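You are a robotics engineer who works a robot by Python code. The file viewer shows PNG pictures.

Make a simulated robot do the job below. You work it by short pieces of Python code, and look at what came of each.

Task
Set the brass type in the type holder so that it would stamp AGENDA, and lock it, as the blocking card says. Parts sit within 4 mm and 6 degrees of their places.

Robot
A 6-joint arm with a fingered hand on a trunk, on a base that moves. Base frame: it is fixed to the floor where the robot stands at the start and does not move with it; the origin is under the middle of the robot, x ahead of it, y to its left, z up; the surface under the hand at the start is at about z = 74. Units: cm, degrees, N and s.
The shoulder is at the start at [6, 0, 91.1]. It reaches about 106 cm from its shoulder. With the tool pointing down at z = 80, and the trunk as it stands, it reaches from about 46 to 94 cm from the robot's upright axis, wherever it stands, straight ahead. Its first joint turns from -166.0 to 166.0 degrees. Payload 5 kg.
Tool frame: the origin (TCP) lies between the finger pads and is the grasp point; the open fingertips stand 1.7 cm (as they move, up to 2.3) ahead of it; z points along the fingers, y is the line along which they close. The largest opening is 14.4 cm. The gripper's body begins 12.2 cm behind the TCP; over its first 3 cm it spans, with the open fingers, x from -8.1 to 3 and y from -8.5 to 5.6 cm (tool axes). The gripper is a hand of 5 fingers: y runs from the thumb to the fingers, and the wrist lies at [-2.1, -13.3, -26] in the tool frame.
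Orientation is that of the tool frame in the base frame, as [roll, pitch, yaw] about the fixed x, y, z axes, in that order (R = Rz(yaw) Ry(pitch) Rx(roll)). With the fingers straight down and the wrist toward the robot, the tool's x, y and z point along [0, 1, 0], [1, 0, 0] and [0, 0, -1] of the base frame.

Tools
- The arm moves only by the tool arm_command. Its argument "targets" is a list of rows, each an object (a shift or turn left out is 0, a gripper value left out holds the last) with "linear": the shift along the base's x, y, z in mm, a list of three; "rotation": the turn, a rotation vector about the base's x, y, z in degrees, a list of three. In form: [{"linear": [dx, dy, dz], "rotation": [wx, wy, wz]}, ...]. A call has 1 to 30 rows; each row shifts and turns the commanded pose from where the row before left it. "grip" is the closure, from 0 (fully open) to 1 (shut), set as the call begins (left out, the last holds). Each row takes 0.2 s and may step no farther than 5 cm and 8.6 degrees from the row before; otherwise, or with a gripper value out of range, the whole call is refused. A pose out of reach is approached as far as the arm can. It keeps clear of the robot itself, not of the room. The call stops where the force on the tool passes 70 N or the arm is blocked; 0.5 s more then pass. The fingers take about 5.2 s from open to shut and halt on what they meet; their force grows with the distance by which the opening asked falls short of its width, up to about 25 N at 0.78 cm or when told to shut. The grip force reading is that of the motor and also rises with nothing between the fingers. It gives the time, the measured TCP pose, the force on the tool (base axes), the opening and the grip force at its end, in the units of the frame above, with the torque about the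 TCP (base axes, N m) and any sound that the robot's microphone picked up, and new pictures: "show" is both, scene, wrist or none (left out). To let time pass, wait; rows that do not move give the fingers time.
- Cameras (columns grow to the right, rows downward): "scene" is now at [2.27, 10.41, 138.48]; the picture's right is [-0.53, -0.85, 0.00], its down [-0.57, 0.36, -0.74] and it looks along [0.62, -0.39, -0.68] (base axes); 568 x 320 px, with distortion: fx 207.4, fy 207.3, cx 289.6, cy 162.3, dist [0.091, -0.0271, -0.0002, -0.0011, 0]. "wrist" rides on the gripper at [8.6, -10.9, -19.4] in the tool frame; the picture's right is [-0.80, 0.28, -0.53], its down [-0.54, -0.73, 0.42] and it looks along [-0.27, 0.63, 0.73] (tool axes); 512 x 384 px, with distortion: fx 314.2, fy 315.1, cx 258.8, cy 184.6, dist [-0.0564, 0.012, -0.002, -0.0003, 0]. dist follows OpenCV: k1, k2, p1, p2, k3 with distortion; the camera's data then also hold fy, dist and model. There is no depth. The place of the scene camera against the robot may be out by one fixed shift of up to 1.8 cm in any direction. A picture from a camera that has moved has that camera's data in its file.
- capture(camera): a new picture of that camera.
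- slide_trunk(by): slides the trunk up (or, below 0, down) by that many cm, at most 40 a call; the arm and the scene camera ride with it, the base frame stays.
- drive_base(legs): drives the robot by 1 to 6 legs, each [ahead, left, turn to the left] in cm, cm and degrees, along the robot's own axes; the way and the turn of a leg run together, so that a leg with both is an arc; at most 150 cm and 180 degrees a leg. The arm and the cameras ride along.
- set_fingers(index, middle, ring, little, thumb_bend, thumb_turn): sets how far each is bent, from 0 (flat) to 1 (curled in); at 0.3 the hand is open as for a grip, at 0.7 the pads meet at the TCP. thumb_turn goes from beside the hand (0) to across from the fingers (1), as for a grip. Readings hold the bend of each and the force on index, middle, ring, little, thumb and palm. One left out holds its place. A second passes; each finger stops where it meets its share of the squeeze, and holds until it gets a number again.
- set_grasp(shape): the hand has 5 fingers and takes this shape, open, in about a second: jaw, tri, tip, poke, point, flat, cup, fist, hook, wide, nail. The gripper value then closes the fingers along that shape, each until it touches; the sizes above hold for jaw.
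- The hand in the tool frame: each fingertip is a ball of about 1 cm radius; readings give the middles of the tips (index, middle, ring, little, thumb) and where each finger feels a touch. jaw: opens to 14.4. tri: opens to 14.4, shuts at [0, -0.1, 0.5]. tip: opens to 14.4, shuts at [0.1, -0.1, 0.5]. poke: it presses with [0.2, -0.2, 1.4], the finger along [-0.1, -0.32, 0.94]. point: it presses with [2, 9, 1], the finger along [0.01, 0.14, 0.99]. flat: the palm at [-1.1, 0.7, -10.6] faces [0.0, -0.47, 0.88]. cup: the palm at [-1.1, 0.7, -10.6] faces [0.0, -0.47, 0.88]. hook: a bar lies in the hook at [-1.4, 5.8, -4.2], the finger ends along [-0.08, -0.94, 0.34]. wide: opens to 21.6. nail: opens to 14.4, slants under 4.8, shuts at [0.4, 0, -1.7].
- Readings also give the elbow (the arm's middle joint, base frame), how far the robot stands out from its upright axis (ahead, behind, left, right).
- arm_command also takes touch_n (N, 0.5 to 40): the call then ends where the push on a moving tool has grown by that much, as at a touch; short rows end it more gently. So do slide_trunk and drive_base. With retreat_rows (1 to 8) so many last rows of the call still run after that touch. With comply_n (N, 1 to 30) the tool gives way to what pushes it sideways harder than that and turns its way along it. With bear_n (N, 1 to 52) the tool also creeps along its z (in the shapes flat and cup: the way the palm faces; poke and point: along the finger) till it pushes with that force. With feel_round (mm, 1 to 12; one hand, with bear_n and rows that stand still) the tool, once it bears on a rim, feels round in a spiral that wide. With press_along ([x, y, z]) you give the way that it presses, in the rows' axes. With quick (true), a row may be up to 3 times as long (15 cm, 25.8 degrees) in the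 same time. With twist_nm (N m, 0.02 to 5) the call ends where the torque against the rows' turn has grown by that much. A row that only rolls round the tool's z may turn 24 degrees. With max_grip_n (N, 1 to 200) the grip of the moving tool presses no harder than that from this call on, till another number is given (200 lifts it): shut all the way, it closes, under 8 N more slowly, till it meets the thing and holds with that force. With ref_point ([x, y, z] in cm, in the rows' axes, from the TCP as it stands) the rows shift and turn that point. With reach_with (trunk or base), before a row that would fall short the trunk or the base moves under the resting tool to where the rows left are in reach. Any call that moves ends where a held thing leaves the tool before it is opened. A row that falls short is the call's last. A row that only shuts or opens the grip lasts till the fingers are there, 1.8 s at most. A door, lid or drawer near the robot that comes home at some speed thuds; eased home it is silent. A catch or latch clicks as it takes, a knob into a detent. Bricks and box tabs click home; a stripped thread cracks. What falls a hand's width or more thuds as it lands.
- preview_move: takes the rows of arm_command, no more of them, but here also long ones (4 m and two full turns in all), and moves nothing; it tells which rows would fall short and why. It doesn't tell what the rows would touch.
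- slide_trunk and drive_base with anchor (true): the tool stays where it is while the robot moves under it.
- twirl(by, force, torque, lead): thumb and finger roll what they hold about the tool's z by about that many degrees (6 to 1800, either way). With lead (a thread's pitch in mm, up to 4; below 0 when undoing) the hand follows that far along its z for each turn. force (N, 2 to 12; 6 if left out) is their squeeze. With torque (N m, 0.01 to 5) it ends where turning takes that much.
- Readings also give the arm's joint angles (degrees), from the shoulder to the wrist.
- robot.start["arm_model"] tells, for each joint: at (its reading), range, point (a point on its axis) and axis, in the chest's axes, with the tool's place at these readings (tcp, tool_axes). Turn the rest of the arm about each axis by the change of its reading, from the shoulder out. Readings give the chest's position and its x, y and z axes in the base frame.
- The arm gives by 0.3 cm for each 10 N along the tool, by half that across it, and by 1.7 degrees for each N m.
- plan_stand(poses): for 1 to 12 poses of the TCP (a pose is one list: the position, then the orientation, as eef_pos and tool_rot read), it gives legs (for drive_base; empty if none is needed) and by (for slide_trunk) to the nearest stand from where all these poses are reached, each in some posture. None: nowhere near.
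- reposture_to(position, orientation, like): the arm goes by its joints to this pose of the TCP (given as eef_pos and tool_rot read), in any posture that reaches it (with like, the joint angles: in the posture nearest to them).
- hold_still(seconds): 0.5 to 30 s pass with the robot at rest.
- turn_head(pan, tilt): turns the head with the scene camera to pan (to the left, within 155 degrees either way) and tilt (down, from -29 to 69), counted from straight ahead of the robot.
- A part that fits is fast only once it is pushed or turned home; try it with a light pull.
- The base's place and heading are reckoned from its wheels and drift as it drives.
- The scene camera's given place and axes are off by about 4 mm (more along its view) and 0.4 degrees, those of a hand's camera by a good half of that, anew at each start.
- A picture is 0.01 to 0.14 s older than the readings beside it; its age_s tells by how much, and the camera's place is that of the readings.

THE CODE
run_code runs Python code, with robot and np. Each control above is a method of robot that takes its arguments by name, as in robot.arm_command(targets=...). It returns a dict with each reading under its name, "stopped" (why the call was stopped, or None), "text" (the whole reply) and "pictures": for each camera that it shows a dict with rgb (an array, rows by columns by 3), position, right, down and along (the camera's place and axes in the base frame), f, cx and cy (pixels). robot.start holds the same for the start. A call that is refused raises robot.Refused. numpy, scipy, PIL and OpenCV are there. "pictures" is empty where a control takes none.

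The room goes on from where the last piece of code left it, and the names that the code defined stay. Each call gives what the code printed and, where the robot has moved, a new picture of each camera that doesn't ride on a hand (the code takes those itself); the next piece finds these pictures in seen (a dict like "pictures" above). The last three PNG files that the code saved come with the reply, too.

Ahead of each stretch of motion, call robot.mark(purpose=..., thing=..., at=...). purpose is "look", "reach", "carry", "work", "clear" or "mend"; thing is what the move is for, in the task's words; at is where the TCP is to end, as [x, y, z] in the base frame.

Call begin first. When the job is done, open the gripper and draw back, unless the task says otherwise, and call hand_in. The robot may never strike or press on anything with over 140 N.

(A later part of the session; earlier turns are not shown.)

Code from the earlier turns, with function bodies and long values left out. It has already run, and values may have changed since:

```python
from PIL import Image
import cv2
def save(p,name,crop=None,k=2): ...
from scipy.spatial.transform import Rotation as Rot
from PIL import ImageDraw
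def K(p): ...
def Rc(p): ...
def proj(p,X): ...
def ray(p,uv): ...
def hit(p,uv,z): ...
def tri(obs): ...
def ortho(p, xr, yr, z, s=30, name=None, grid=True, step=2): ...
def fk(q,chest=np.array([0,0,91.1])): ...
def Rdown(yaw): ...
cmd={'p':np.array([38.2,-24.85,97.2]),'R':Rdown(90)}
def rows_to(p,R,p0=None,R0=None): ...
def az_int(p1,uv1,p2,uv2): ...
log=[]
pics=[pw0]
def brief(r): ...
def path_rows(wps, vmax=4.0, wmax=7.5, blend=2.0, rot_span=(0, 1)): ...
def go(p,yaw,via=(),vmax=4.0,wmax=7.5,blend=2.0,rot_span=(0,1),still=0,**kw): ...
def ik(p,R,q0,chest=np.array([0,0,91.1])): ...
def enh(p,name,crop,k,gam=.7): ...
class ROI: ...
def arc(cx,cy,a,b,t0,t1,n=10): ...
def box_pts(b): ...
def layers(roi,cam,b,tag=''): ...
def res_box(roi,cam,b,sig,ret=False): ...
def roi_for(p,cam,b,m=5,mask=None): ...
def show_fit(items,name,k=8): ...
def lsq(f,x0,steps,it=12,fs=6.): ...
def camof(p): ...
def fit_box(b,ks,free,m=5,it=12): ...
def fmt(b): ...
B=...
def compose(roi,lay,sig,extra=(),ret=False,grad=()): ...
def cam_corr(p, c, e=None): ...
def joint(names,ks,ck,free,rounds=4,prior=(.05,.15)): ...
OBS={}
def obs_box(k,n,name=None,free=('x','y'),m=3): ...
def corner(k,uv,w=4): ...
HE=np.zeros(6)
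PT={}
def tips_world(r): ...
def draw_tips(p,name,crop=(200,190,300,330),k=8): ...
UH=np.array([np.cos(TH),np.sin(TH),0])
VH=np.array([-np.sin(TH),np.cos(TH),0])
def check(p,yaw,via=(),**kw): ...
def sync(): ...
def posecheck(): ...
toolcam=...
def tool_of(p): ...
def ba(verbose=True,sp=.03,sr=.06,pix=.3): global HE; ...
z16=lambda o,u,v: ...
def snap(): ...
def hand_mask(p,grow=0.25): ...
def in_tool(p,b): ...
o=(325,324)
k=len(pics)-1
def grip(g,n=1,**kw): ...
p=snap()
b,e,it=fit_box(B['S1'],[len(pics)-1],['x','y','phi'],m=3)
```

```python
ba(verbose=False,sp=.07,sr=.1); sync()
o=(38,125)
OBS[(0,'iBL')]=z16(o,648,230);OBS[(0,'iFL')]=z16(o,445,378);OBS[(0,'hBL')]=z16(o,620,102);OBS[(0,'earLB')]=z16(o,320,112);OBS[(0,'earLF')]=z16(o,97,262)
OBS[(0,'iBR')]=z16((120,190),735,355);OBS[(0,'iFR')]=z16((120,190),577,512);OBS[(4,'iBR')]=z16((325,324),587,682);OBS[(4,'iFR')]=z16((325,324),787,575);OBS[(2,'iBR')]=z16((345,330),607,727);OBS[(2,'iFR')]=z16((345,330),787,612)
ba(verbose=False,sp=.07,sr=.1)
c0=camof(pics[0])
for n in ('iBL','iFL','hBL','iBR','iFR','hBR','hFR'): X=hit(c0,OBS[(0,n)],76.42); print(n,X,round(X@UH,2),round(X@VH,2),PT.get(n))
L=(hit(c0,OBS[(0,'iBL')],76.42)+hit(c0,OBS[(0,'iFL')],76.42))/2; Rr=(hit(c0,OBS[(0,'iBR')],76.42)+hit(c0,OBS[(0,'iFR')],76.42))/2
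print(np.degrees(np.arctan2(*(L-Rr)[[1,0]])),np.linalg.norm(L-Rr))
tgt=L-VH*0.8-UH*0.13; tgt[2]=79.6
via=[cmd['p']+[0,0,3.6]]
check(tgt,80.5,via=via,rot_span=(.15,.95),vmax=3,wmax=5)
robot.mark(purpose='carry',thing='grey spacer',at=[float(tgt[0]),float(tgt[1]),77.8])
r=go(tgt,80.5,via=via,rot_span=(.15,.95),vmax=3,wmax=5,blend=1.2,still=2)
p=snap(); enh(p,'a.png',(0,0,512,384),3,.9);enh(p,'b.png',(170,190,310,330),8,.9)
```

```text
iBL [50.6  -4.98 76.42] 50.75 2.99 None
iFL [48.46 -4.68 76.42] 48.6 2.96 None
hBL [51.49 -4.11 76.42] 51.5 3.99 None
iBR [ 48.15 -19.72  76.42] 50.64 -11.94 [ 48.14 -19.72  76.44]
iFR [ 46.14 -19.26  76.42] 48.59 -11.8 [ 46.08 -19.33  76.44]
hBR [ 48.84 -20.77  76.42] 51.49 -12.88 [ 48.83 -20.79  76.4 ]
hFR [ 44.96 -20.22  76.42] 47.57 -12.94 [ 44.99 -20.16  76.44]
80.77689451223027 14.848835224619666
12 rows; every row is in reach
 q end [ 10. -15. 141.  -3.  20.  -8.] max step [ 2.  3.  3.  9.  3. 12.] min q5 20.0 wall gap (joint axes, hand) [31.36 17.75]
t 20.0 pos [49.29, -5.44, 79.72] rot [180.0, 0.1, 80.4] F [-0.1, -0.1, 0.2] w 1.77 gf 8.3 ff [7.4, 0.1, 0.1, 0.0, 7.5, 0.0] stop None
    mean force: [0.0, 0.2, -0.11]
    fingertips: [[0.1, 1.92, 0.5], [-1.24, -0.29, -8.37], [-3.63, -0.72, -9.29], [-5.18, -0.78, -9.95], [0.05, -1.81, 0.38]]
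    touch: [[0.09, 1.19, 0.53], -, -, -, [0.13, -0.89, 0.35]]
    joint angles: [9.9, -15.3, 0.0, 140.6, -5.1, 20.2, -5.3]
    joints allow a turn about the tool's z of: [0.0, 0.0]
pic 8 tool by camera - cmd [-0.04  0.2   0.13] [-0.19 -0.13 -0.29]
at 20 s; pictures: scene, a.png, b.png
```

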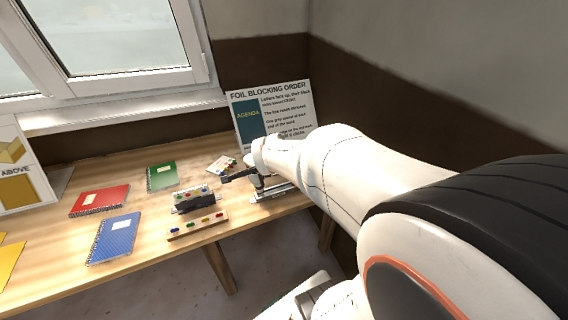

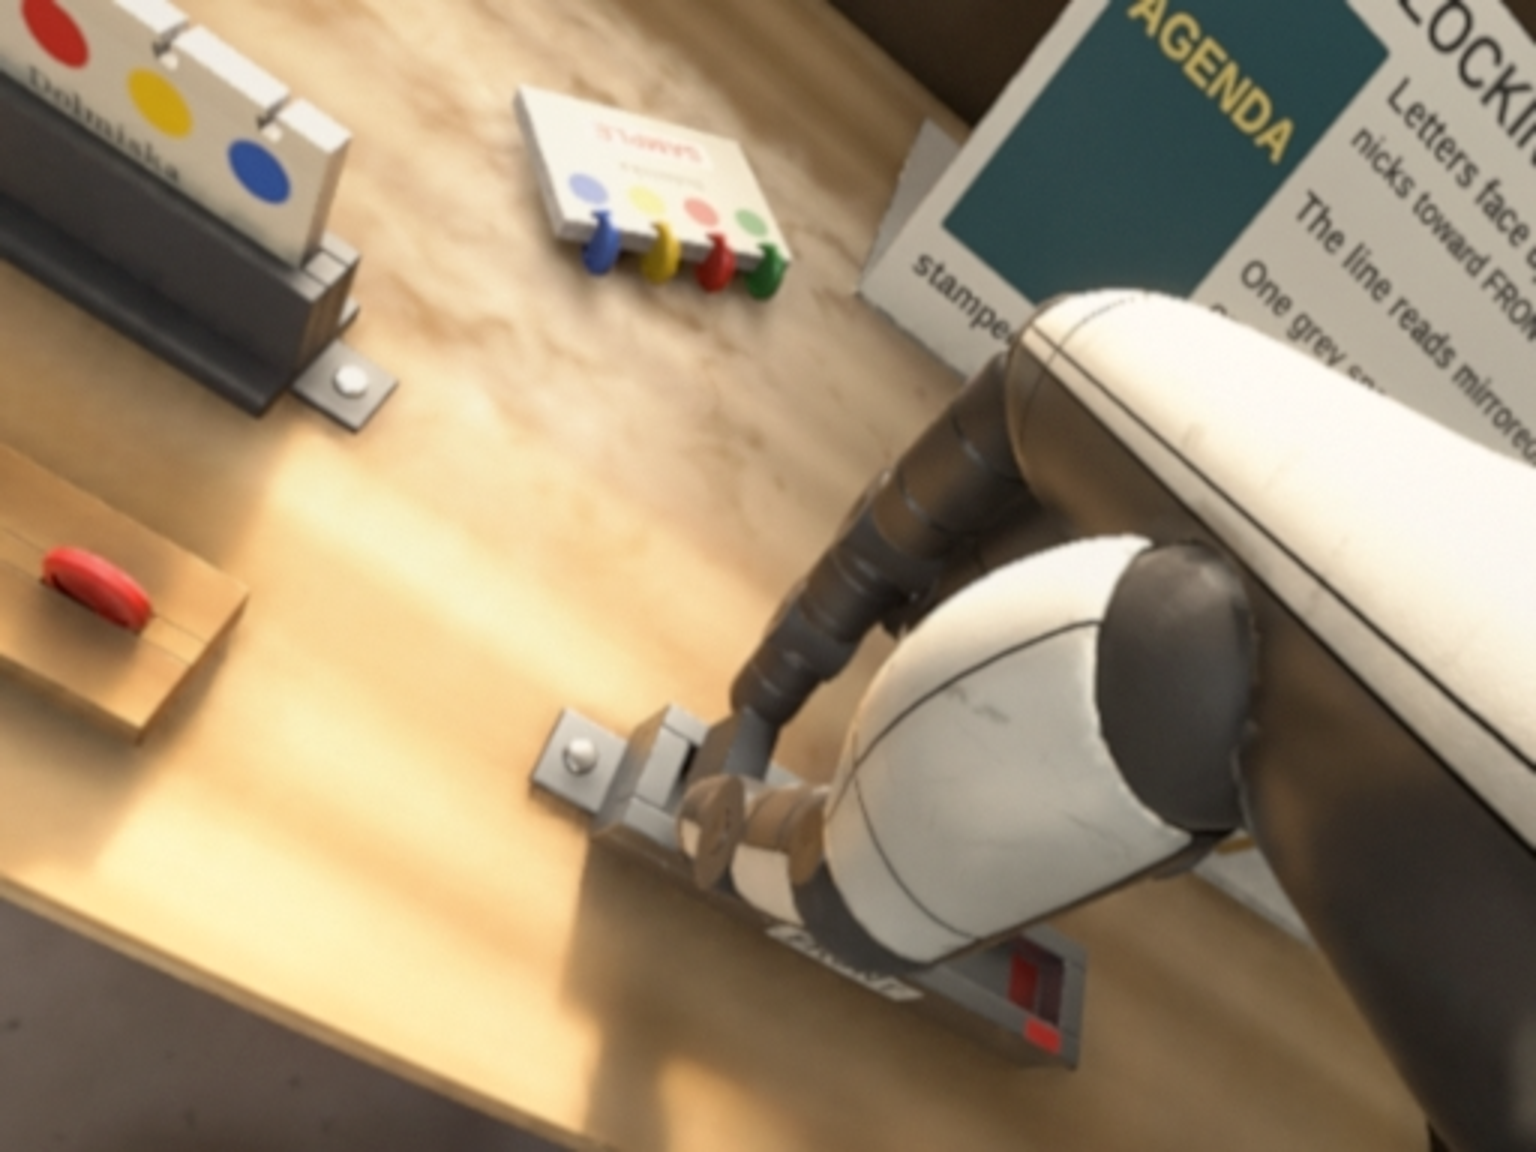

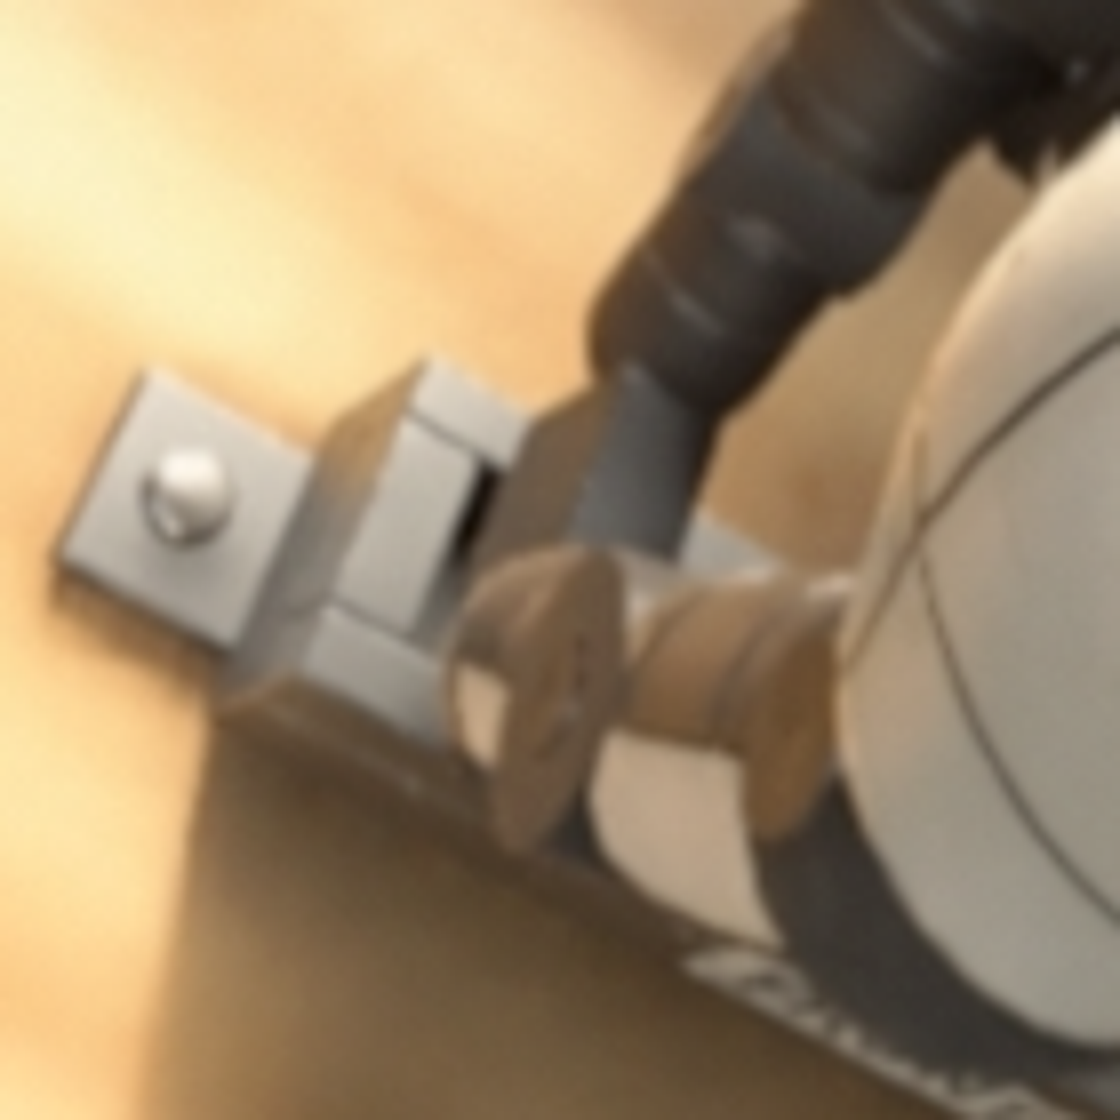

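```python
enh(p,'a.png',(200,228,270,288),16,.7); enh(p,'b.png',(305,300,375,360),16,.7)
o=Image.new('RGB',(1500,600))
for i,k in enumerate((6,7,8)): o.paste(enh(pics[k],None,(220,220,270,280),10,.55),(500*i,0))
o.save('c.png')
```

```text
at 20 s; pictures: a.png, b.png, c.png
```

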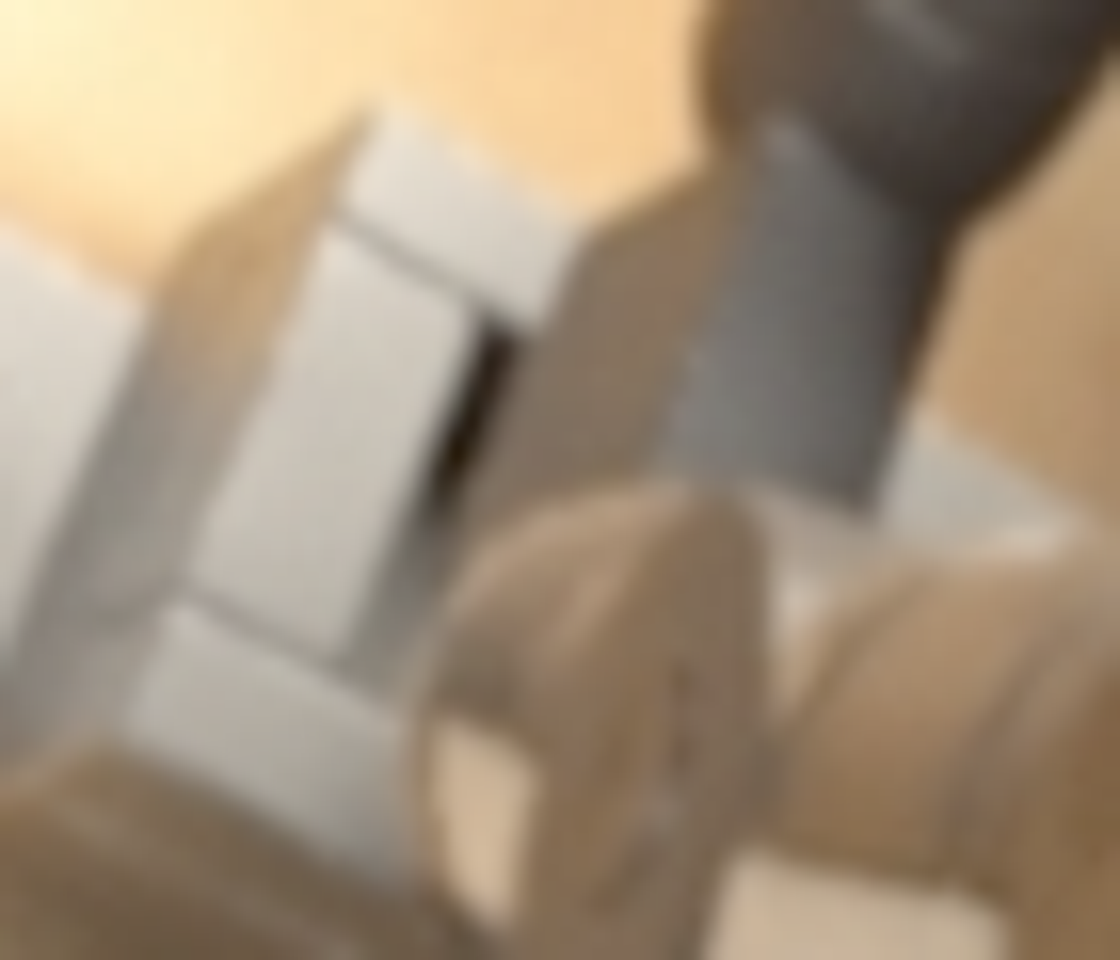

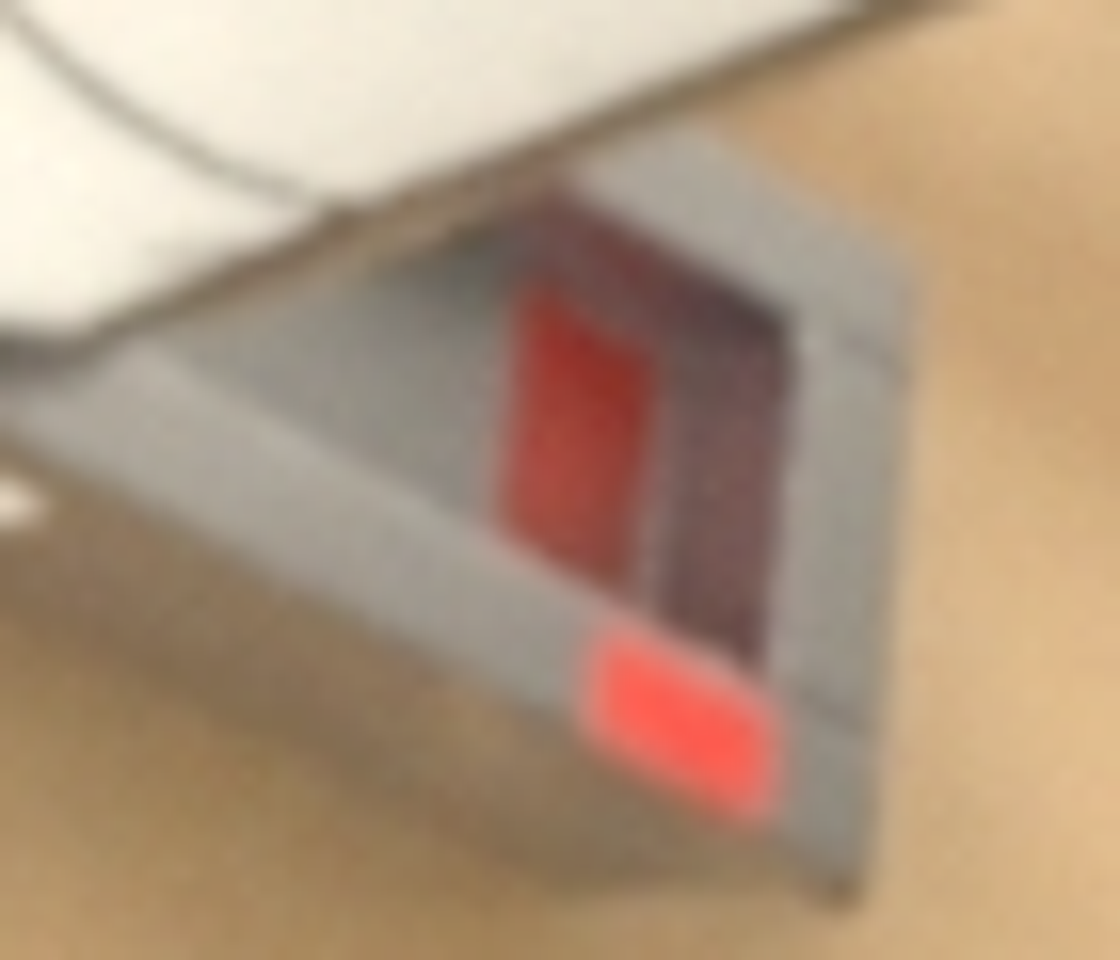

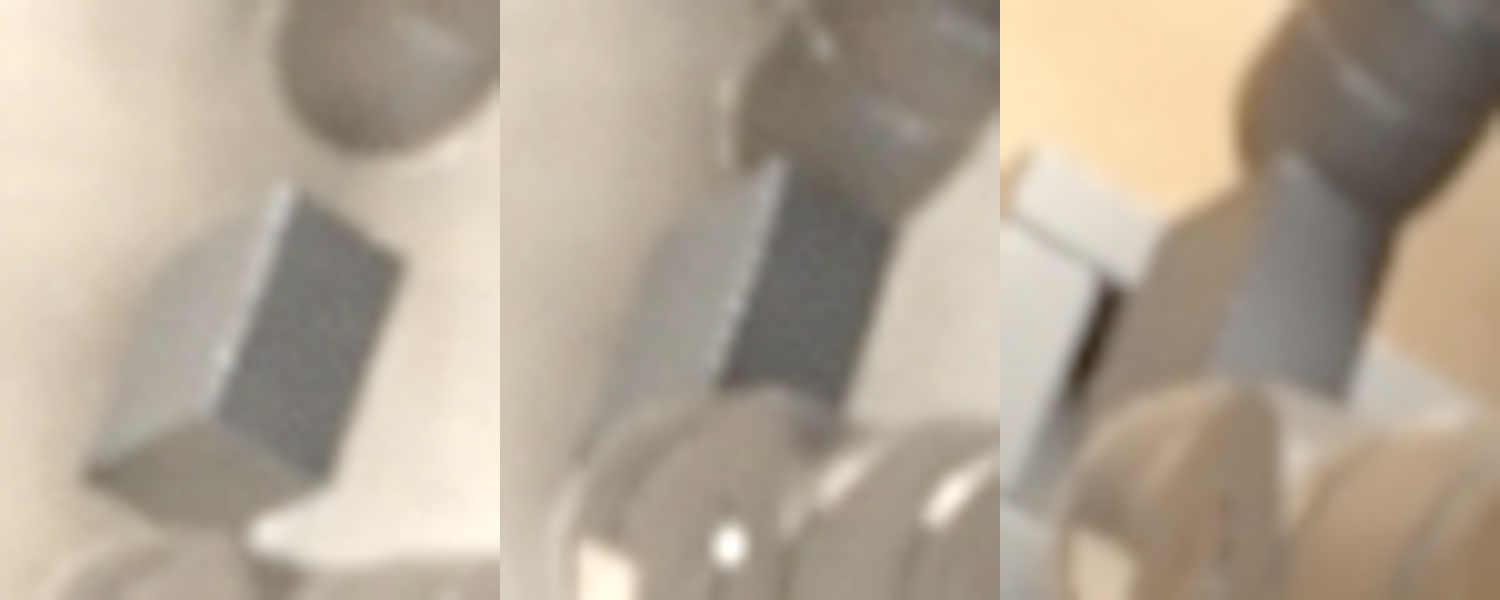

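```python
k=8;o=(200,228)
OBS[(k,'iBL')]=z16(o,484,305);OBS[(k,'iFL')]=z16(o,338,668);OBS[(k,'hBL')]=z16(o,380,95);OBS[(k,'hFL')]=z16(o,112,732)
o=(305,300)
OBS[(k,'iBR')]=z16(o,797,317);OBS[(k,'iFR')]=z16(o,765,683);OBS[(k,'hBR')]=z16(o,922,270);OBS[(k,'hFR')]=z16(o,865,880);OBS[(k,'mark')]=z16(o,683,725)
z8=lambda o,u,v: np.array([o[0]+u/8-.5,o[1]+v/8-.5])
OBS[(k,'earLB')]=z8((170,190),148,368);OBS[(k,'earLF')]=z8((170,190),56,556)
OBS[(k,'coverBL')]=corner(k,(941/3,224/3));OBS[(k,'coverTR')]=corner(k,(1390/3,48/3));OBS[(0,'coverTR')]=corner(0,(956/3,75/3))
for kk in (6,7):
    obs_box(kk,'G')
ba(sp=.07,sr=.1,pix=.35); sync()
for n in PT:
    if n[0] in 'ihem': print(n,round(PT[n]@UH,2),round(PT[n]@VH,2),round(PT[n][2],2))
c=camof(p)
for z in (75.0,75.2,75.4): 
    X=hit(c,z16((305,300),520,280),z);Y=hit(c,z16((305,300),660,355),z); print(z,X@UH,X@VH,Y@UH,Y@VH)
tc=cam_corr(toolcam,HE)
print('bottom far-left',hit(tc,z16((200,228),585,235),2.15),'top far-left',hit(tc,z16((200,228),780,115),.1),'top far right',hit(tc,z16((200,228),957,235),.1))
print('bottom edge',hit(tc,z16((200,228),460,520),2.15),'top left edge',hit(tc,z16((200,228),660,460),.1),'top right edge',hit(tc,z16((200,228),875,490),.1))
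for q in pics:
    t,R=tool_of(q); print(t-q['cmd_p'],np.array(q['r']['eef_pos'])-q['cmd_p'],Rot.from_matrix(R@q['cmd_R'].as_matrix().T).as_rotvec(degrees=True))
print(t@UH,t@VH,t[2])
```

```text
HE [ 0.12  0.06  0.04  0.03  0.08 -0.17] sd [0.08 0.08 0.14 0.15 0.13 0.14]
 pic 0 e [ 0.04 -0.02 -0.01  0.02  0.06  0.08] rms 0.21 worst iFR 0.92
 pic 1 e [-0.    0.04 -0.01 -0.05  0.01 -0.08] rms 0.11 worst W 0.36
 pic 2 e [-0.02  0.1   0.02 -0.04 -0.06 -0.12] rms 0.12 worst hBR 0.32
 pic 3 e [ 0.03 -0.02  0.05  0.03  0.   -0.01] rms 0.16 worst trayBR 0.27
 pic 4 e [-0.01 -0.07 -0.05  0.03  0.01  0.09] rms 0.16 worst trayFR 0.49
 pic 5 e [ 0.03  0.06 -0.   -0.05  0.03  0.01] rms 0.12 worst G 0.28
 pic 6 e [-0.04 -0.05 -0.01  0.04 -0.03  0.01] rms 0.08 worst G 0.08
 pic 7 e [-0.   -0.02  0.    0.02 -0.    0.  ] rms 0.02 worst G 0.03
 pic 8 e [-0.01 -0.02  0.    0.03 -0.01 -0.02] rms 0.25 worst hBR 0.93
   A1 [ 56.17 -36.98  77.06] [0.05 0.05 0.11]
   A2 [ 57.24 -40.83  76.96] [0.24 0.12 0.36]
   C [ 63.98 -23.82  77.  ] [0.07 0.07 0.14]
   D [ 63.14 -31.43  77.07] [0.05 0.05 0.11]
   E [ 61.   -40.95  77.08] [0.06 0.06 0.12]
   F [ 57.84 -27.61  77.09] [0.05 0.05 0.11]
   G [ 63.19 -18.28  77.05] [0.06 0.07 0.13]
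   N [ 56.3  -30.56  77.06] [0.07 0.06 0.19]
   S1 [ 58.39 -21.4   76.86] [0.06 0.06 0.13]
   S2 [ 60.79 -36.23  76.86] [0.06 0.05 0.12]
   W [ 63.39 -27.05  76.83] [0.05 0.06 0.12]
   cardTR [ 85.19 -51.72  97.36] [0.71 0.5  0.27]
   coverBL [ 77.84 -10.97  78.17] [0.13 0.11 0.15]
   coverBR [ 75.89 -22.74  78.17] [0.12 0.09 0.15]
   coverTR [ 86.55 -24.5   93.44] [0.22 0.14 0.16]
   earB [ 47.7  -22.89  74.23] [0.06 0.06 0.12]
   earF [ 45.29 -22.48  74.37] [0.07 0.06 0.12]
   earLB [50.98 -1.9  74.31] [0.1  0.09 0.16]
   earLF [48.72 -1.56 74.26] [0.09 0.09 0.16]
   hBL [51.37 -4.18 76.45] [0.09 0.09 0.14]
   hBR [ 48.74 -20.83  76.41] [0.06 0.06 0.11]
   hFR [ 44.98 -20.19  76.47] [0.06 0.06 0.12]
   iBL [50.5  -5.03 76.41] [0.09 0.08 0.14]
   iBR [ 48.08 -19.74  76.44] [0.06 0.06 0.11]
   iFL [48.42 -4.71 76.32] [0.09 0.08 0.14]
   iFR [ 45.97 -19.37  76.44] [0.06 0.06 0.12]
   mark [ 45.56 -18.6   76.54] [0.06 0.06 0.12]
   trayBL [ 68.1  -16.82  74.7 ] [0.09 0.08 0.16]
   trayBR [ 63.8  -45.41  74.84] [0.07 0.08 0.14]
   trayFR [ 52.43 -43.79  74.75] [0.07 0.07 0.13]
earB 50.69 -15.15 74.23
earF 48.24 -15.11 74.37
hBR 51.4 -12.94 76.41
hFR 47.59 -12.91 76.47
mark 47.91 -11.24 76.54
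iBR 50.58 -11.98 76.44
iFR 48.43 -11.94 76.44
earLB 50.65 6.1 74.31
earLF 48.36 6.08 74.26
hBL 51.39 3.91 76.45
iBL 50.66 2.93 76.41
iFL 48.56 2.92 76.32
75.0 50.617740522742565 -10.999548515045355 50.63910422390645 -12.24353197742852
75.2 50.51854035898654 -10.815812617839322 50.53972640702366 -12.04945154534752
75.4 50.41934019523052 -10.632076720633297 50.44034859014086 -11.855371113266518
bottom far-left [0.61 1.16 2.15] top far-left [0.67 1.11 0.1 ] top far right [-0.41  1.07  0.1 ]
bottom edge [ 0.67 -0.53  2.15] top left edge [ 0.63 -0.76  0.1 ] top right edge [-0.43 -0.33  0.1 ]
[-0.01 -0.    0.04] [-0.02 -0.02  0.03] [ 0.01 -0.07 -0.07]
[-0.05  0.05  0.13] [-0.02 -0.05  0.12] [-0.14  0.19  0.24]
[0.08 0.09 0.14] [0.14 0.03 0.04] [-0.29 -0.07  0.04]
[ 0.03 -0.09  0.05] [-0.04 -0.01 -0.08] [-0.04  0.02 -0.21]
[0.14 0.06 0.2 ] [0.21 0.11 0.24] [-0.09  0.09 -0.13]
[0.05 0.15 0.03] [-0.06  0.14 -0.05] [-0.3  0.1 -0.1]
[0.11 0.16 0.14] [0.01 0.22 0.19] [-0.19  0.04 -0.31]
[0.06 0.12 0.14] [0.01 0.21 0.19] [-0.21  0.07 -0.34]
[-0.01  0.22  0.13] [0.02 0.16 0.12] [-0.19 -0.14 -0.26]
49.49674846698726 2.3907779709813126 79.72778922891938
at 20 s; pictures: none, as the robot has not moved
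```

```python
def steps(ds,**kw):
    # ds: rows of (du,dv,dz[,dyaw]) in the holder's axes
    rows=[];tot=np.zeros(3);ty=0
    for d in ds:
        v=UH*d[0]+VH*d[1]+np.array([0,0,d[2]]); y=d[3] if len(d)>3 else 0; tot+=v; ty+=y
        rows.append({'linear':(v*10).tolist(),'rotation':[0,0,float(y)]})
    r=robot.arm_command(targets=rows,**kw)
    if r['stopped']: cmd['p']=np.array(r['eef_pos']); cmd['R']=Rot.from_euler('xyz',r['tool_rot'],degrees=True)
    else: cmd['p']=cmd['p']+tot; cmd['R']=Rot.from_euler('z',ty,degrees=True)*cmd['R']
    log.append(r); brief(r); return r
r=steps([(-.03,-.27,-.6,.4),(0,0,-.4),(0,0,-.25),(0,0,-.25),(0,0,-.2),(0,0,-.15),(0,0,0),(0,0,0)],touch_n=2.5)
p=snap(); enh(p,'a.png',(190,205,290,305),11,.7)
t,R=tool_of(p);print(t@UH,t@VH,t[2])
```

```text
t 21.6 pos [49.26, -5.73, 78.58] rot [179.9, 0.2, 80.8] F [0.0, 0.4, -0.3] w 1.85 gf 7.8 ff [7.3, 0.0, 0.1, 0.0, 7.4, 0.0] stop stopped in row 5: the force on the tool changed by as much as was asked; the commanded pose now lies on the row's line, as far along as the tool got
    fingertips: [[0.1, 1.92, 0.5], [-1.24, -0.29, -8.37], [-3.63, -0.72, -9.29], [-5.18, -0.78, -9.95], [0.14, -1.78, 0.35]]
    touch: [[0.16, 1.1, 0.51], -, -, -, [0.09, -0.98, 0.39]]
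    joint angles: [10.8, -13.9, 0.0, 141.4, -1.2, 17.8, -8.9]
    joints allow a turn about the tool's z of: [0.0, 0.0]
    stopped in row 5: the force on the tool changed by as much as was asked; the commanded pose now lies on the row's line, as far along as the tool got
pic 9 tool by camera - cmd [ 0.05  0.01 -0.09] [ 0.13 -0.03 -0.06]
49.598220957143255 2.0682018841938956 78.49095401584805
at 22 s; pictures: scene, a.png
```

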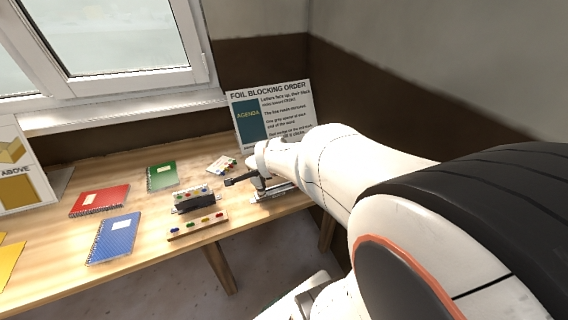

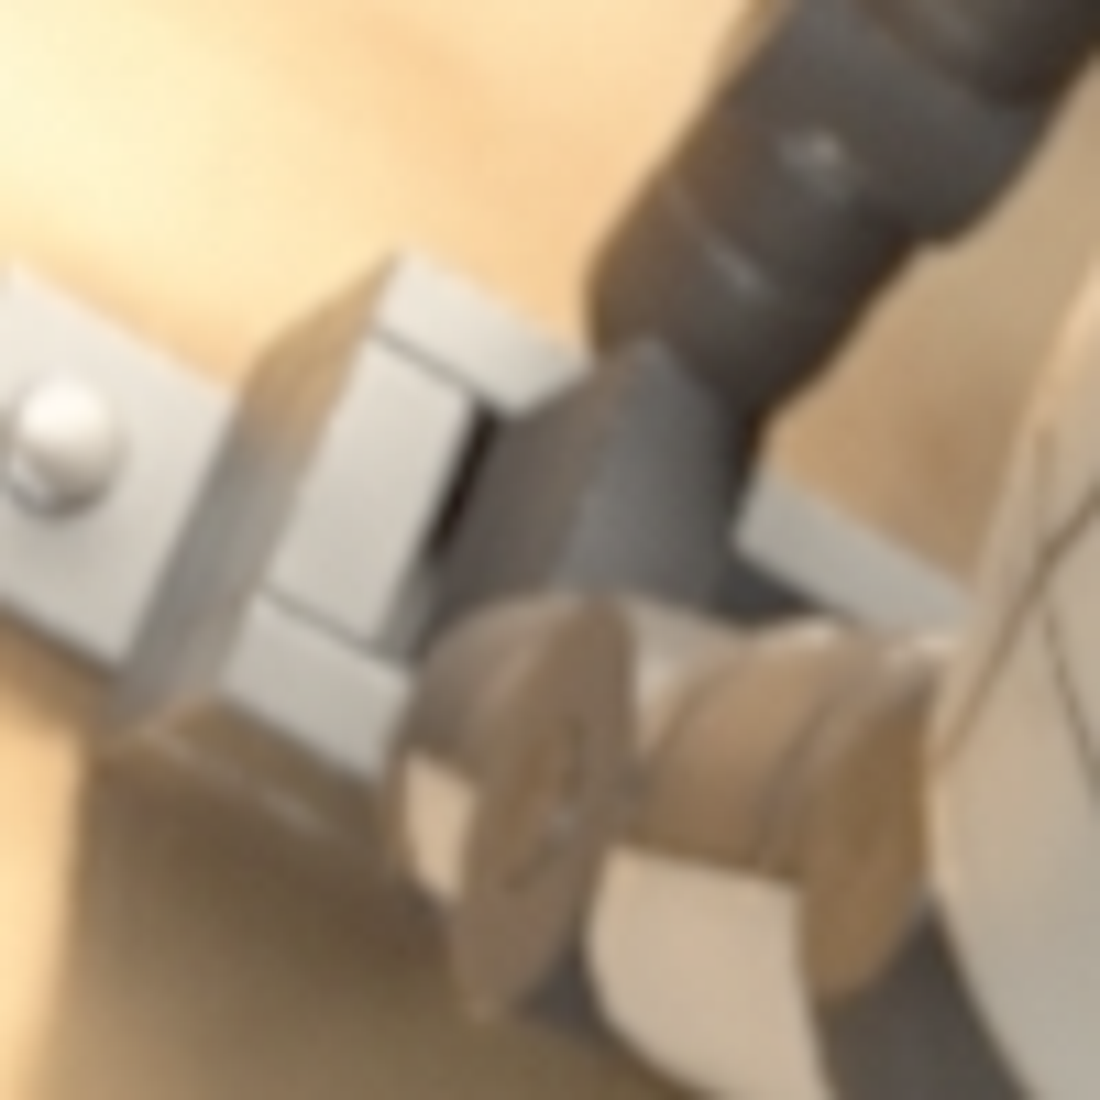

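```python
def warp_match(kref,k,X,half=1.0,s=16,search=.45,normal=None):
    # find point X (on a level plane) of picture kref in picture k
    n=int(half*s); m=int(search*s)
    def patch(kk,N):
        g=np.arange(-N,N+1)/s; A,Bq=np.meshgrid(g,g,indexing='ij')
        uv=proj(camof(pics[kk]),X+A.reshape(-1,1)*UH+Bq.reshape(-1,1)*VH).reshape(2*N+1,2*N+1,2).astype('float32')
        im=cv2.remap(np.asarray(pics[kk]['rgb']).astype('float32'),uv[...,0],uv[...,1],cv2.INTER_CUBIC)
        return im-cv2.GaussianBlur(im,(0,0),s*.4)
    res=cv2.matchTemplate(patch(k,n+m),patch(kref,n+m)[m:-m,m:-m],cv2.TM_CCOEFF_NORMED); i,j=np.unravel_index(res.argmax(),res.shape)
    if not(0<i<2*m and 0<j<2*m): return None,0
    di=.5*(res[i-1,j]-res[i+1,j])/(res[i-1,j]-2*res[i,j]+res[i+1,j]); dj=.5*(res[i,j-1]-res[i,j+1])/(res[i,j-1]-2*res[i,j]+res[i,j+1])
    return proj(camof(pics[k]),X+UH*(i+di-m)/s+VH*(j+dj-m)/s)[0],res.max()
def track(kref,k,names,half=.7):
    for n in names:
        if (kref,n) not in OBS: continue
        X=hit(camof(pics[kref]),OBS[(kref,n)],PT[n][2] if n in PT else 76.43)
        uv=proj(camof(pics[k]),X)[0]
        if not(8<uv[0]<504 and 8<uv[1]<376) or not pics[k]['free'][int(uv[1])-4:int(uv[1])+5,int(uv[0])-4:int(uv[0])+5].all(): continue
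        uv2,sc=warp_match(kref,k,X,half)
        if sc>.75: OBS[(k,n)]=uv2
        print(n,round(sc,2),None if uv2 is None else (uv2-uv).round(1),end='; ')
    print()
HN=['iBL','iFL','hBL','hFL','earLB','earLF','iBR','iFR','hBR','hFR','mark','earB','earF']
track(8,9,HN)
for n in ('coverBL','coverTR'): OBS[(9,n)]=corner(9,proj(camof(pics[9]),PT[n])[0])
ba(False,sp=.07,sr=.1,pix=.35)
for kk in (8,9): t,R=tool_of(pics[kk]);print(t@UH,t@VH,t[2],pics[kk]['e'])
def overlay(p,name,crop,k,polys,gam=.7):
    im=enh(p,None,crop,k,gam); d=ImageDraw.Draw(im)
    for P,col in polys: d.line([tuple(q) for q in (proj(camof(p),P)+.5-crop[:2])*k],fill=col)
    im.save(name)
W3=lambda u,v,z: UH*u+VH*v+np.array([0,0,z])
enh(pics[9],'a.png',(205,222,275,282),18,.6)
```

```text
iBL 0.88 [-0.4 -0.8]; hBL 0.96 [-0.5 -1. ]; hFL 0.97 [-0.3 -1.2]; earLB 0.97 [-0.4 -1.1]; earLF 0.98 [-0.4 -1.2]; iFR 0.99 [-0.8 -1.2]; hFR 0.92 [-1.2 -0.8]; mark 0.99 [-0.8 -1.3]; 
49.527288606265245 2.4063235959149276 79.71592074324775 [-0.01 -0.04  0.03  0.04 -0.04 -0.01]
49.550585589930705 2.0345419708968984 78.52085825107488 [ 0.01  0.03 -0.04 -0.02  0.05 -0.03]
at 22 s; pictures: a.png
```

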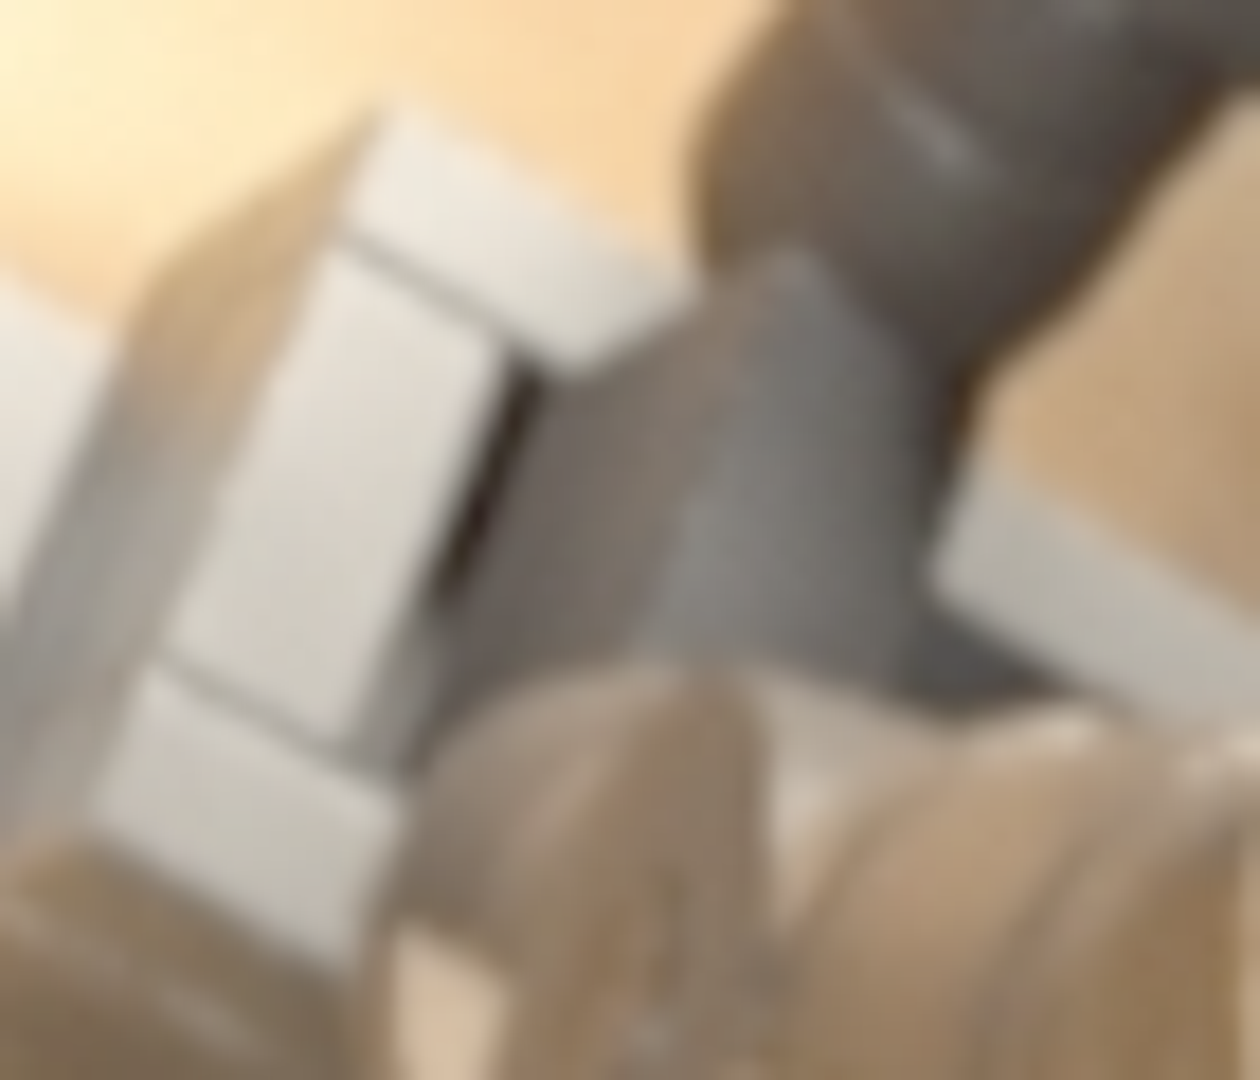

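```python
H=dict(u=49.55,v=-4.52,a=-.25,L=14.9,W=2.2,t=.8,te=.98,zr=76.43,zf=75.25,zb=74.05)
def hpt(H,du,dv,z):
    a=np.radians(H['a']); return W3(H['u']+du*np.cos(a)-dv*np.sin(a),H['v']+du*np.sin(a)+dv*np.cos(a),z)
def holder_layers(roi,cam,H,vr=(-99,99)):
    w,l=H['W']/2,H['L']/2; wo,lo=w+H['t'],l+H['te']; zr,zf,zb=H['zr'],H['zf'],H['zb']
    cl=lambda v: float(np.clip(v,*vr))
    def Q(pts): 
        uv=proj(cam,[hpt(H,a,cl(b),z) for a,b,z in pts])
        if cv2.contourArea(uv.astype('float32'))<.05: return None
        return roi.poly(uv)
    cu=cam['position']@UH-H['u']; cv_=cam['position']@VH-H['v']; sg=np.sign(cu)
    back=[('floor',Q([(-w,-l,zr),(w,-l,zr),(w,l,zr),(-w,l,zr)]))]
    op=back[0][1]
    q=Q([(-sg*w,-l,zr+.3),(-sg*w,l,zr+.3),(-sg*w,l,zf),(-sg*w,-l,zf)]); back.append(('iw',q*op))
    for e in (-1,1):
        if cv_*e<l and vr[0]<e*l<vr[1]:
            q=Q([(-w,e*l,zr+.3),(w,e*l,zr+.3),(w,e*l,zf),(-w,e*l,zf)])
            if q is not None: back.append(('ie',q*op))
    pre=[('ow',Q([(sg*wo,-lo,zr+.2),(sg*wo,lo,zr+.2),(sg*wo,lo,zb),(sg*wo,-lo,zb)]))]
    for e in (-1,1):
        if cv_*e>lo and vr[0]<e*lo<vr[1]: pre.append(('oe',Q([(-wo,e*lo,zr),(wo,e*lo,zr),(wo,e*lo,zb),(-wo,e*lo,zb)])))
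    pre.append(('rim',Q([(-wo,-lo,zr),(wo,-lo,zr),(wo,lo,zr),(-wo,lo,zr)])))
    front=[('rimn',Q([(sg*w,-lo,zr),(sg*wo,-lo,zr),(sg*wo,lo,zr),(sg*w,lo,zr)]))]
    for e in (-1,1):
        if cv_*e>l and vr[0]<e*l<vr[1]: front.append(('rime',Q([(-w,e*l,zr),(w,e*l,zr),(w,e*lo,zr),(-w,e*lo,zr)])))
    ok=lambda L_: [x for x in L_ if x[1] is not None]
    return ok(pre+back),ok(front)
def res_scene(roi,cam,H,boxes,sig=.8,ret=False,vr=(-99,99)):
    lay,front=holder_layers(roi,cam,H,vr); up=[]; gr=['rim','rimn','floor','iw','oe','ow']
    order=sorted(range(len(boxes)),key=lambda i:-abs((np.array([boxes[i]['x'],boxes[i]['y'],0])-cam['position'])@VH))
    for i in order:
        b=boxes[i]; gr+=['%d%s'%(i,s) for s in ('top','s0','s1','s2','s3')]
        if b['z0']<H['zr']:
            lay+=layers(roi,cam,{**b,'g':None},str(i))[0]; up+=layers(roi,cam,{**b,'z0':H['zr'],'nk':(b['z1']-.8-H['zr'])/(b['z1']-H['zr'])},str(i))[0]
        else: up+=layers(roi,cam,b,str(i))[0]
    return compose(roi,lay+front+up,sig,(),ret,gr)
def uvbox(b,u,v,**k): X=W3(u,v,0); return {**b,'x':X[0],'y':X[1],**k}
items=[]
for kk in (8,9):
    p=pics[kk]; c=camof(p); t,R=tool_of(p); roi=ROI(p,(208,226,268,284),p['free'])
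    def mk(x): return {**H,'u':x[0],'v':x[1],'W':x[2],'t':(x[8]-x[2])/2},[uvbox(B['S1'],x[3],x[4],phi=x[5],w=x[6],d=2.0,z1=t[2]-.1,z0=t[2]-.1-x[7])]
    f=lambda x: res_scene(roi,c,*mk(x),vr=(1,99))
    x,rr=lsq(f,[H['u'],H['v'],2.2,t@UH+.12,t@VH+.11,-9,1.1,2.05,3.8],[.01,.01,.01,.01,.01,.3,.01,.01,.01],20)
    print(kk,x.round(3),'rel u',x[3]-x[0]-.03,'piece in tool',x[3]-t@UH,x[4]-t@VH,'bottom z',t[2]-.1-x[7],rr.std()); items.append((roi,res_scene(roi,c,*mk(x),ret=True,vr=(1,99))))
show_fit(items,'a.png',10)
print(log[-1]['moment'])
```

```text
8 [49.51 -4.47  2.28 49.7   2.47 -9.89  1.14  2.13  3.7 ] rel u 0.15811577216121833 piece in tool 0.17174609624753145 0.06772713055221224 bottom z 77.48607809778612 7.740493017233064
9 [49.52 -4.48  2.27 49.64  2.09 -4.75  1.21  2.28  3.66] rel u 0.08913927690938664 piece in tool 0.09313188596384947 0.055345804407648025 bottom z 76.1391407604137 10.877800058256486
[0.01, -0.01, 0.03]
at 22 s; pictures: a.png
```

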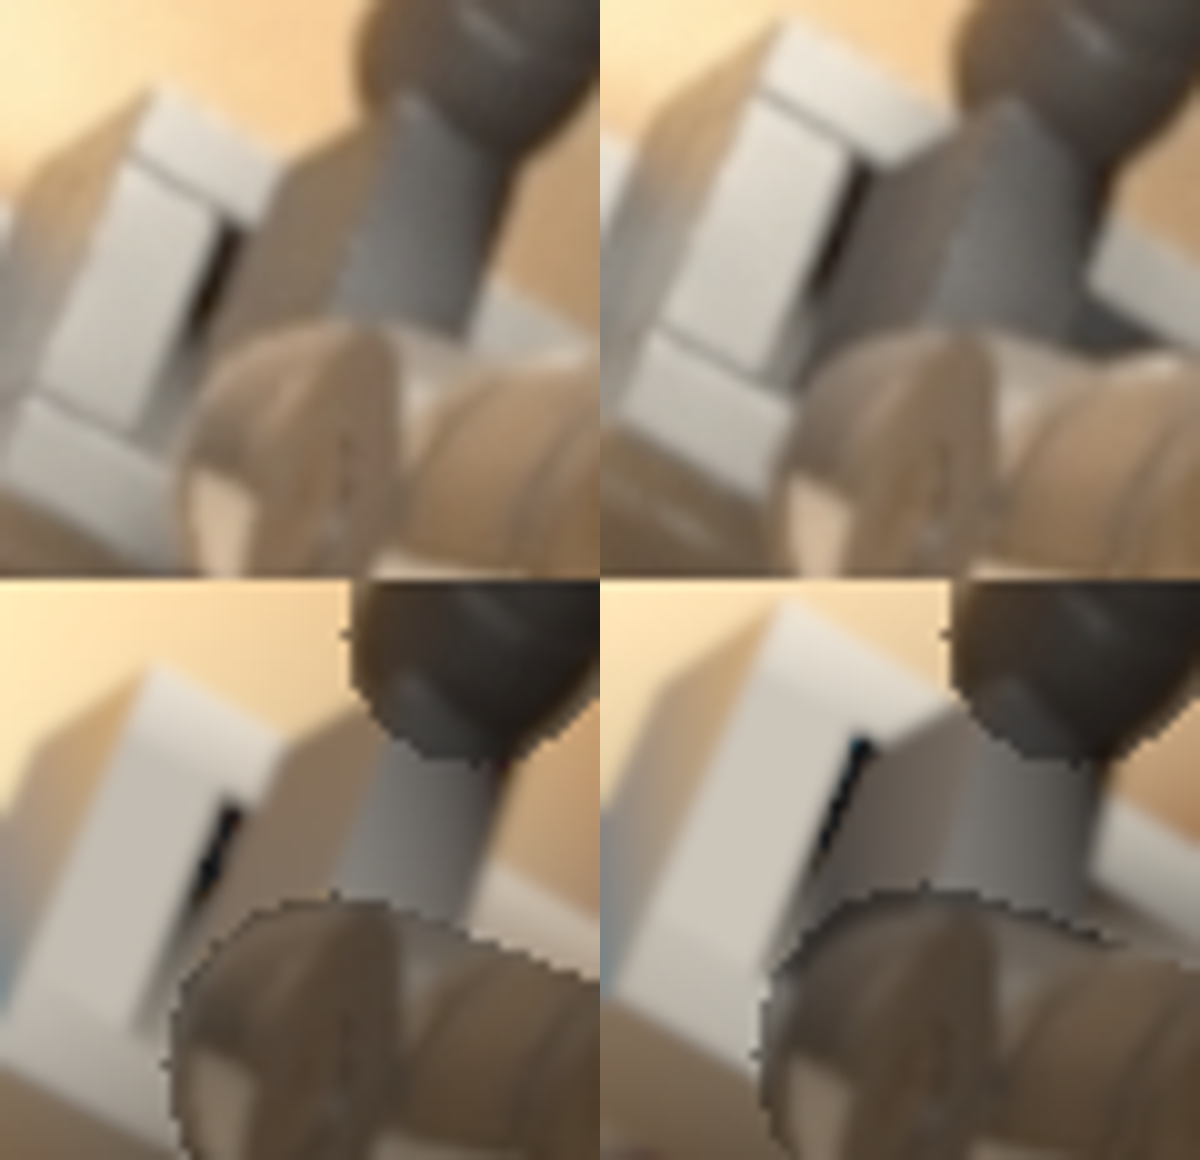

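```python
cmd['p']=pics[8]['cmd_p']+W3(-.03,-.27,0); cmd['p'][2]=78.5; cmd['R']=Rdown(80.9); pics[9]['cmd_p']=cmd['p'].copy(); pics[9]['cmd_R']=cmd['R']
import re
def steps(ds,**kw):
    rows=[];P=[cmd['p'].copy()];Y=[0]
    for d in ds:
        v=UH*d[0]+VH*d[1]+np.array([0,0,d[2]]); y=d[3] if len(d)>3 else 0; P.append(P[-1]+v); Y.append(Y[-1]+y)
        rows.append({'linear':(v*10).tolist(),'rotation':[0,0,float(y)]})
    r=robot.arm_command(targets=rows,**kw); n=len(ds); p=P[-1]
    if r['stopped']:
        m=re.search(r'row (\d+)',r['stopped']); n=int(m.group(1)) if m else n
        C=np.concatenate([np.linspace(P[i],P[i+1],20) for i in range(n)]); p=C[np.argmin(np.abs(C[:,2]-r['eef_pos'][2]))]
    cmd['p']=p.copy(); cmd['R']=Rot.from_euler('z',Y[n],degrees=True)*cmd['R']
    log.append(r); brief(r); return r
r=steps([(-.1,0,-.05),(0,.05,-.2),(0,.08,-.2),(0,.08,-.2),(0,0,0),(0,0,0)],touch_n=2.5)
p=snap(); enh(p,'a.png',(190,205,290,305),11,.7)
k=len(pics)-1; track(8,k,HN); ba(False,sp=.07,sr=.1,pix=.35)
t,R=tool_of(p);print(t@UH,t@VH,t[2])
```

```text
t 22.7 pos [49.25, -5.77, 78.55] rot [179.9, 0.0, 80.8] F [-0.3, -0.3, 0.5] w 1.85 gf 7.5 ff [7.0, 0.0, 0.1, 0.0, 7.8, 0.1] stop stopped in row 3: the force on the tool changed by as much as was asked; the commanded pose now lies on the row's line, as far along as the tool got
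    fingertips: [[0.1, 1.92, 0.5], [-1.24, -0.29, -8.37], [-3.63, -0.72, -9.29], [-5.18, -0.78, -9.95], [0.14, -1.78, 0.35]]
    touch: [[0.16, 1.11, 0.47], -, -, -, [0.14, -0.94, 0.4]]
    joint angles: [10.9, -13.9, 0.0, 141.4, -1.0, 17.8, -9.2]
    joints allow a turn about the tool's z of: [0.0, 0.0]
    stopped in row 3: the force on the tool changed by as much as was asked; the commanded pose now lies on the row's line, as far along as the tool got
pic 10 tool by camera - cmd [ 0.1   0.12 -0.04] [-0.07 -0.11 -0.17]
iBL 0.86 [-0.4 -0.4]; hBL 0.94 [-0.7 -0.6]; hFL 0.97 [-0.4 -0.7]; earLB 0.96 [-0.4 -0.8]; earLF 0.97 [-0.8 -0.9]; iFR 0.98 [-0.7 -0.7]; hFR 0.96 [-1.  -0.7]; mark 0.98 [-0.8 -0.7]; 
49.564799608979875 2.0001588045938994 78.48553267874911
at 23 s; pictures: scene, a.png
```

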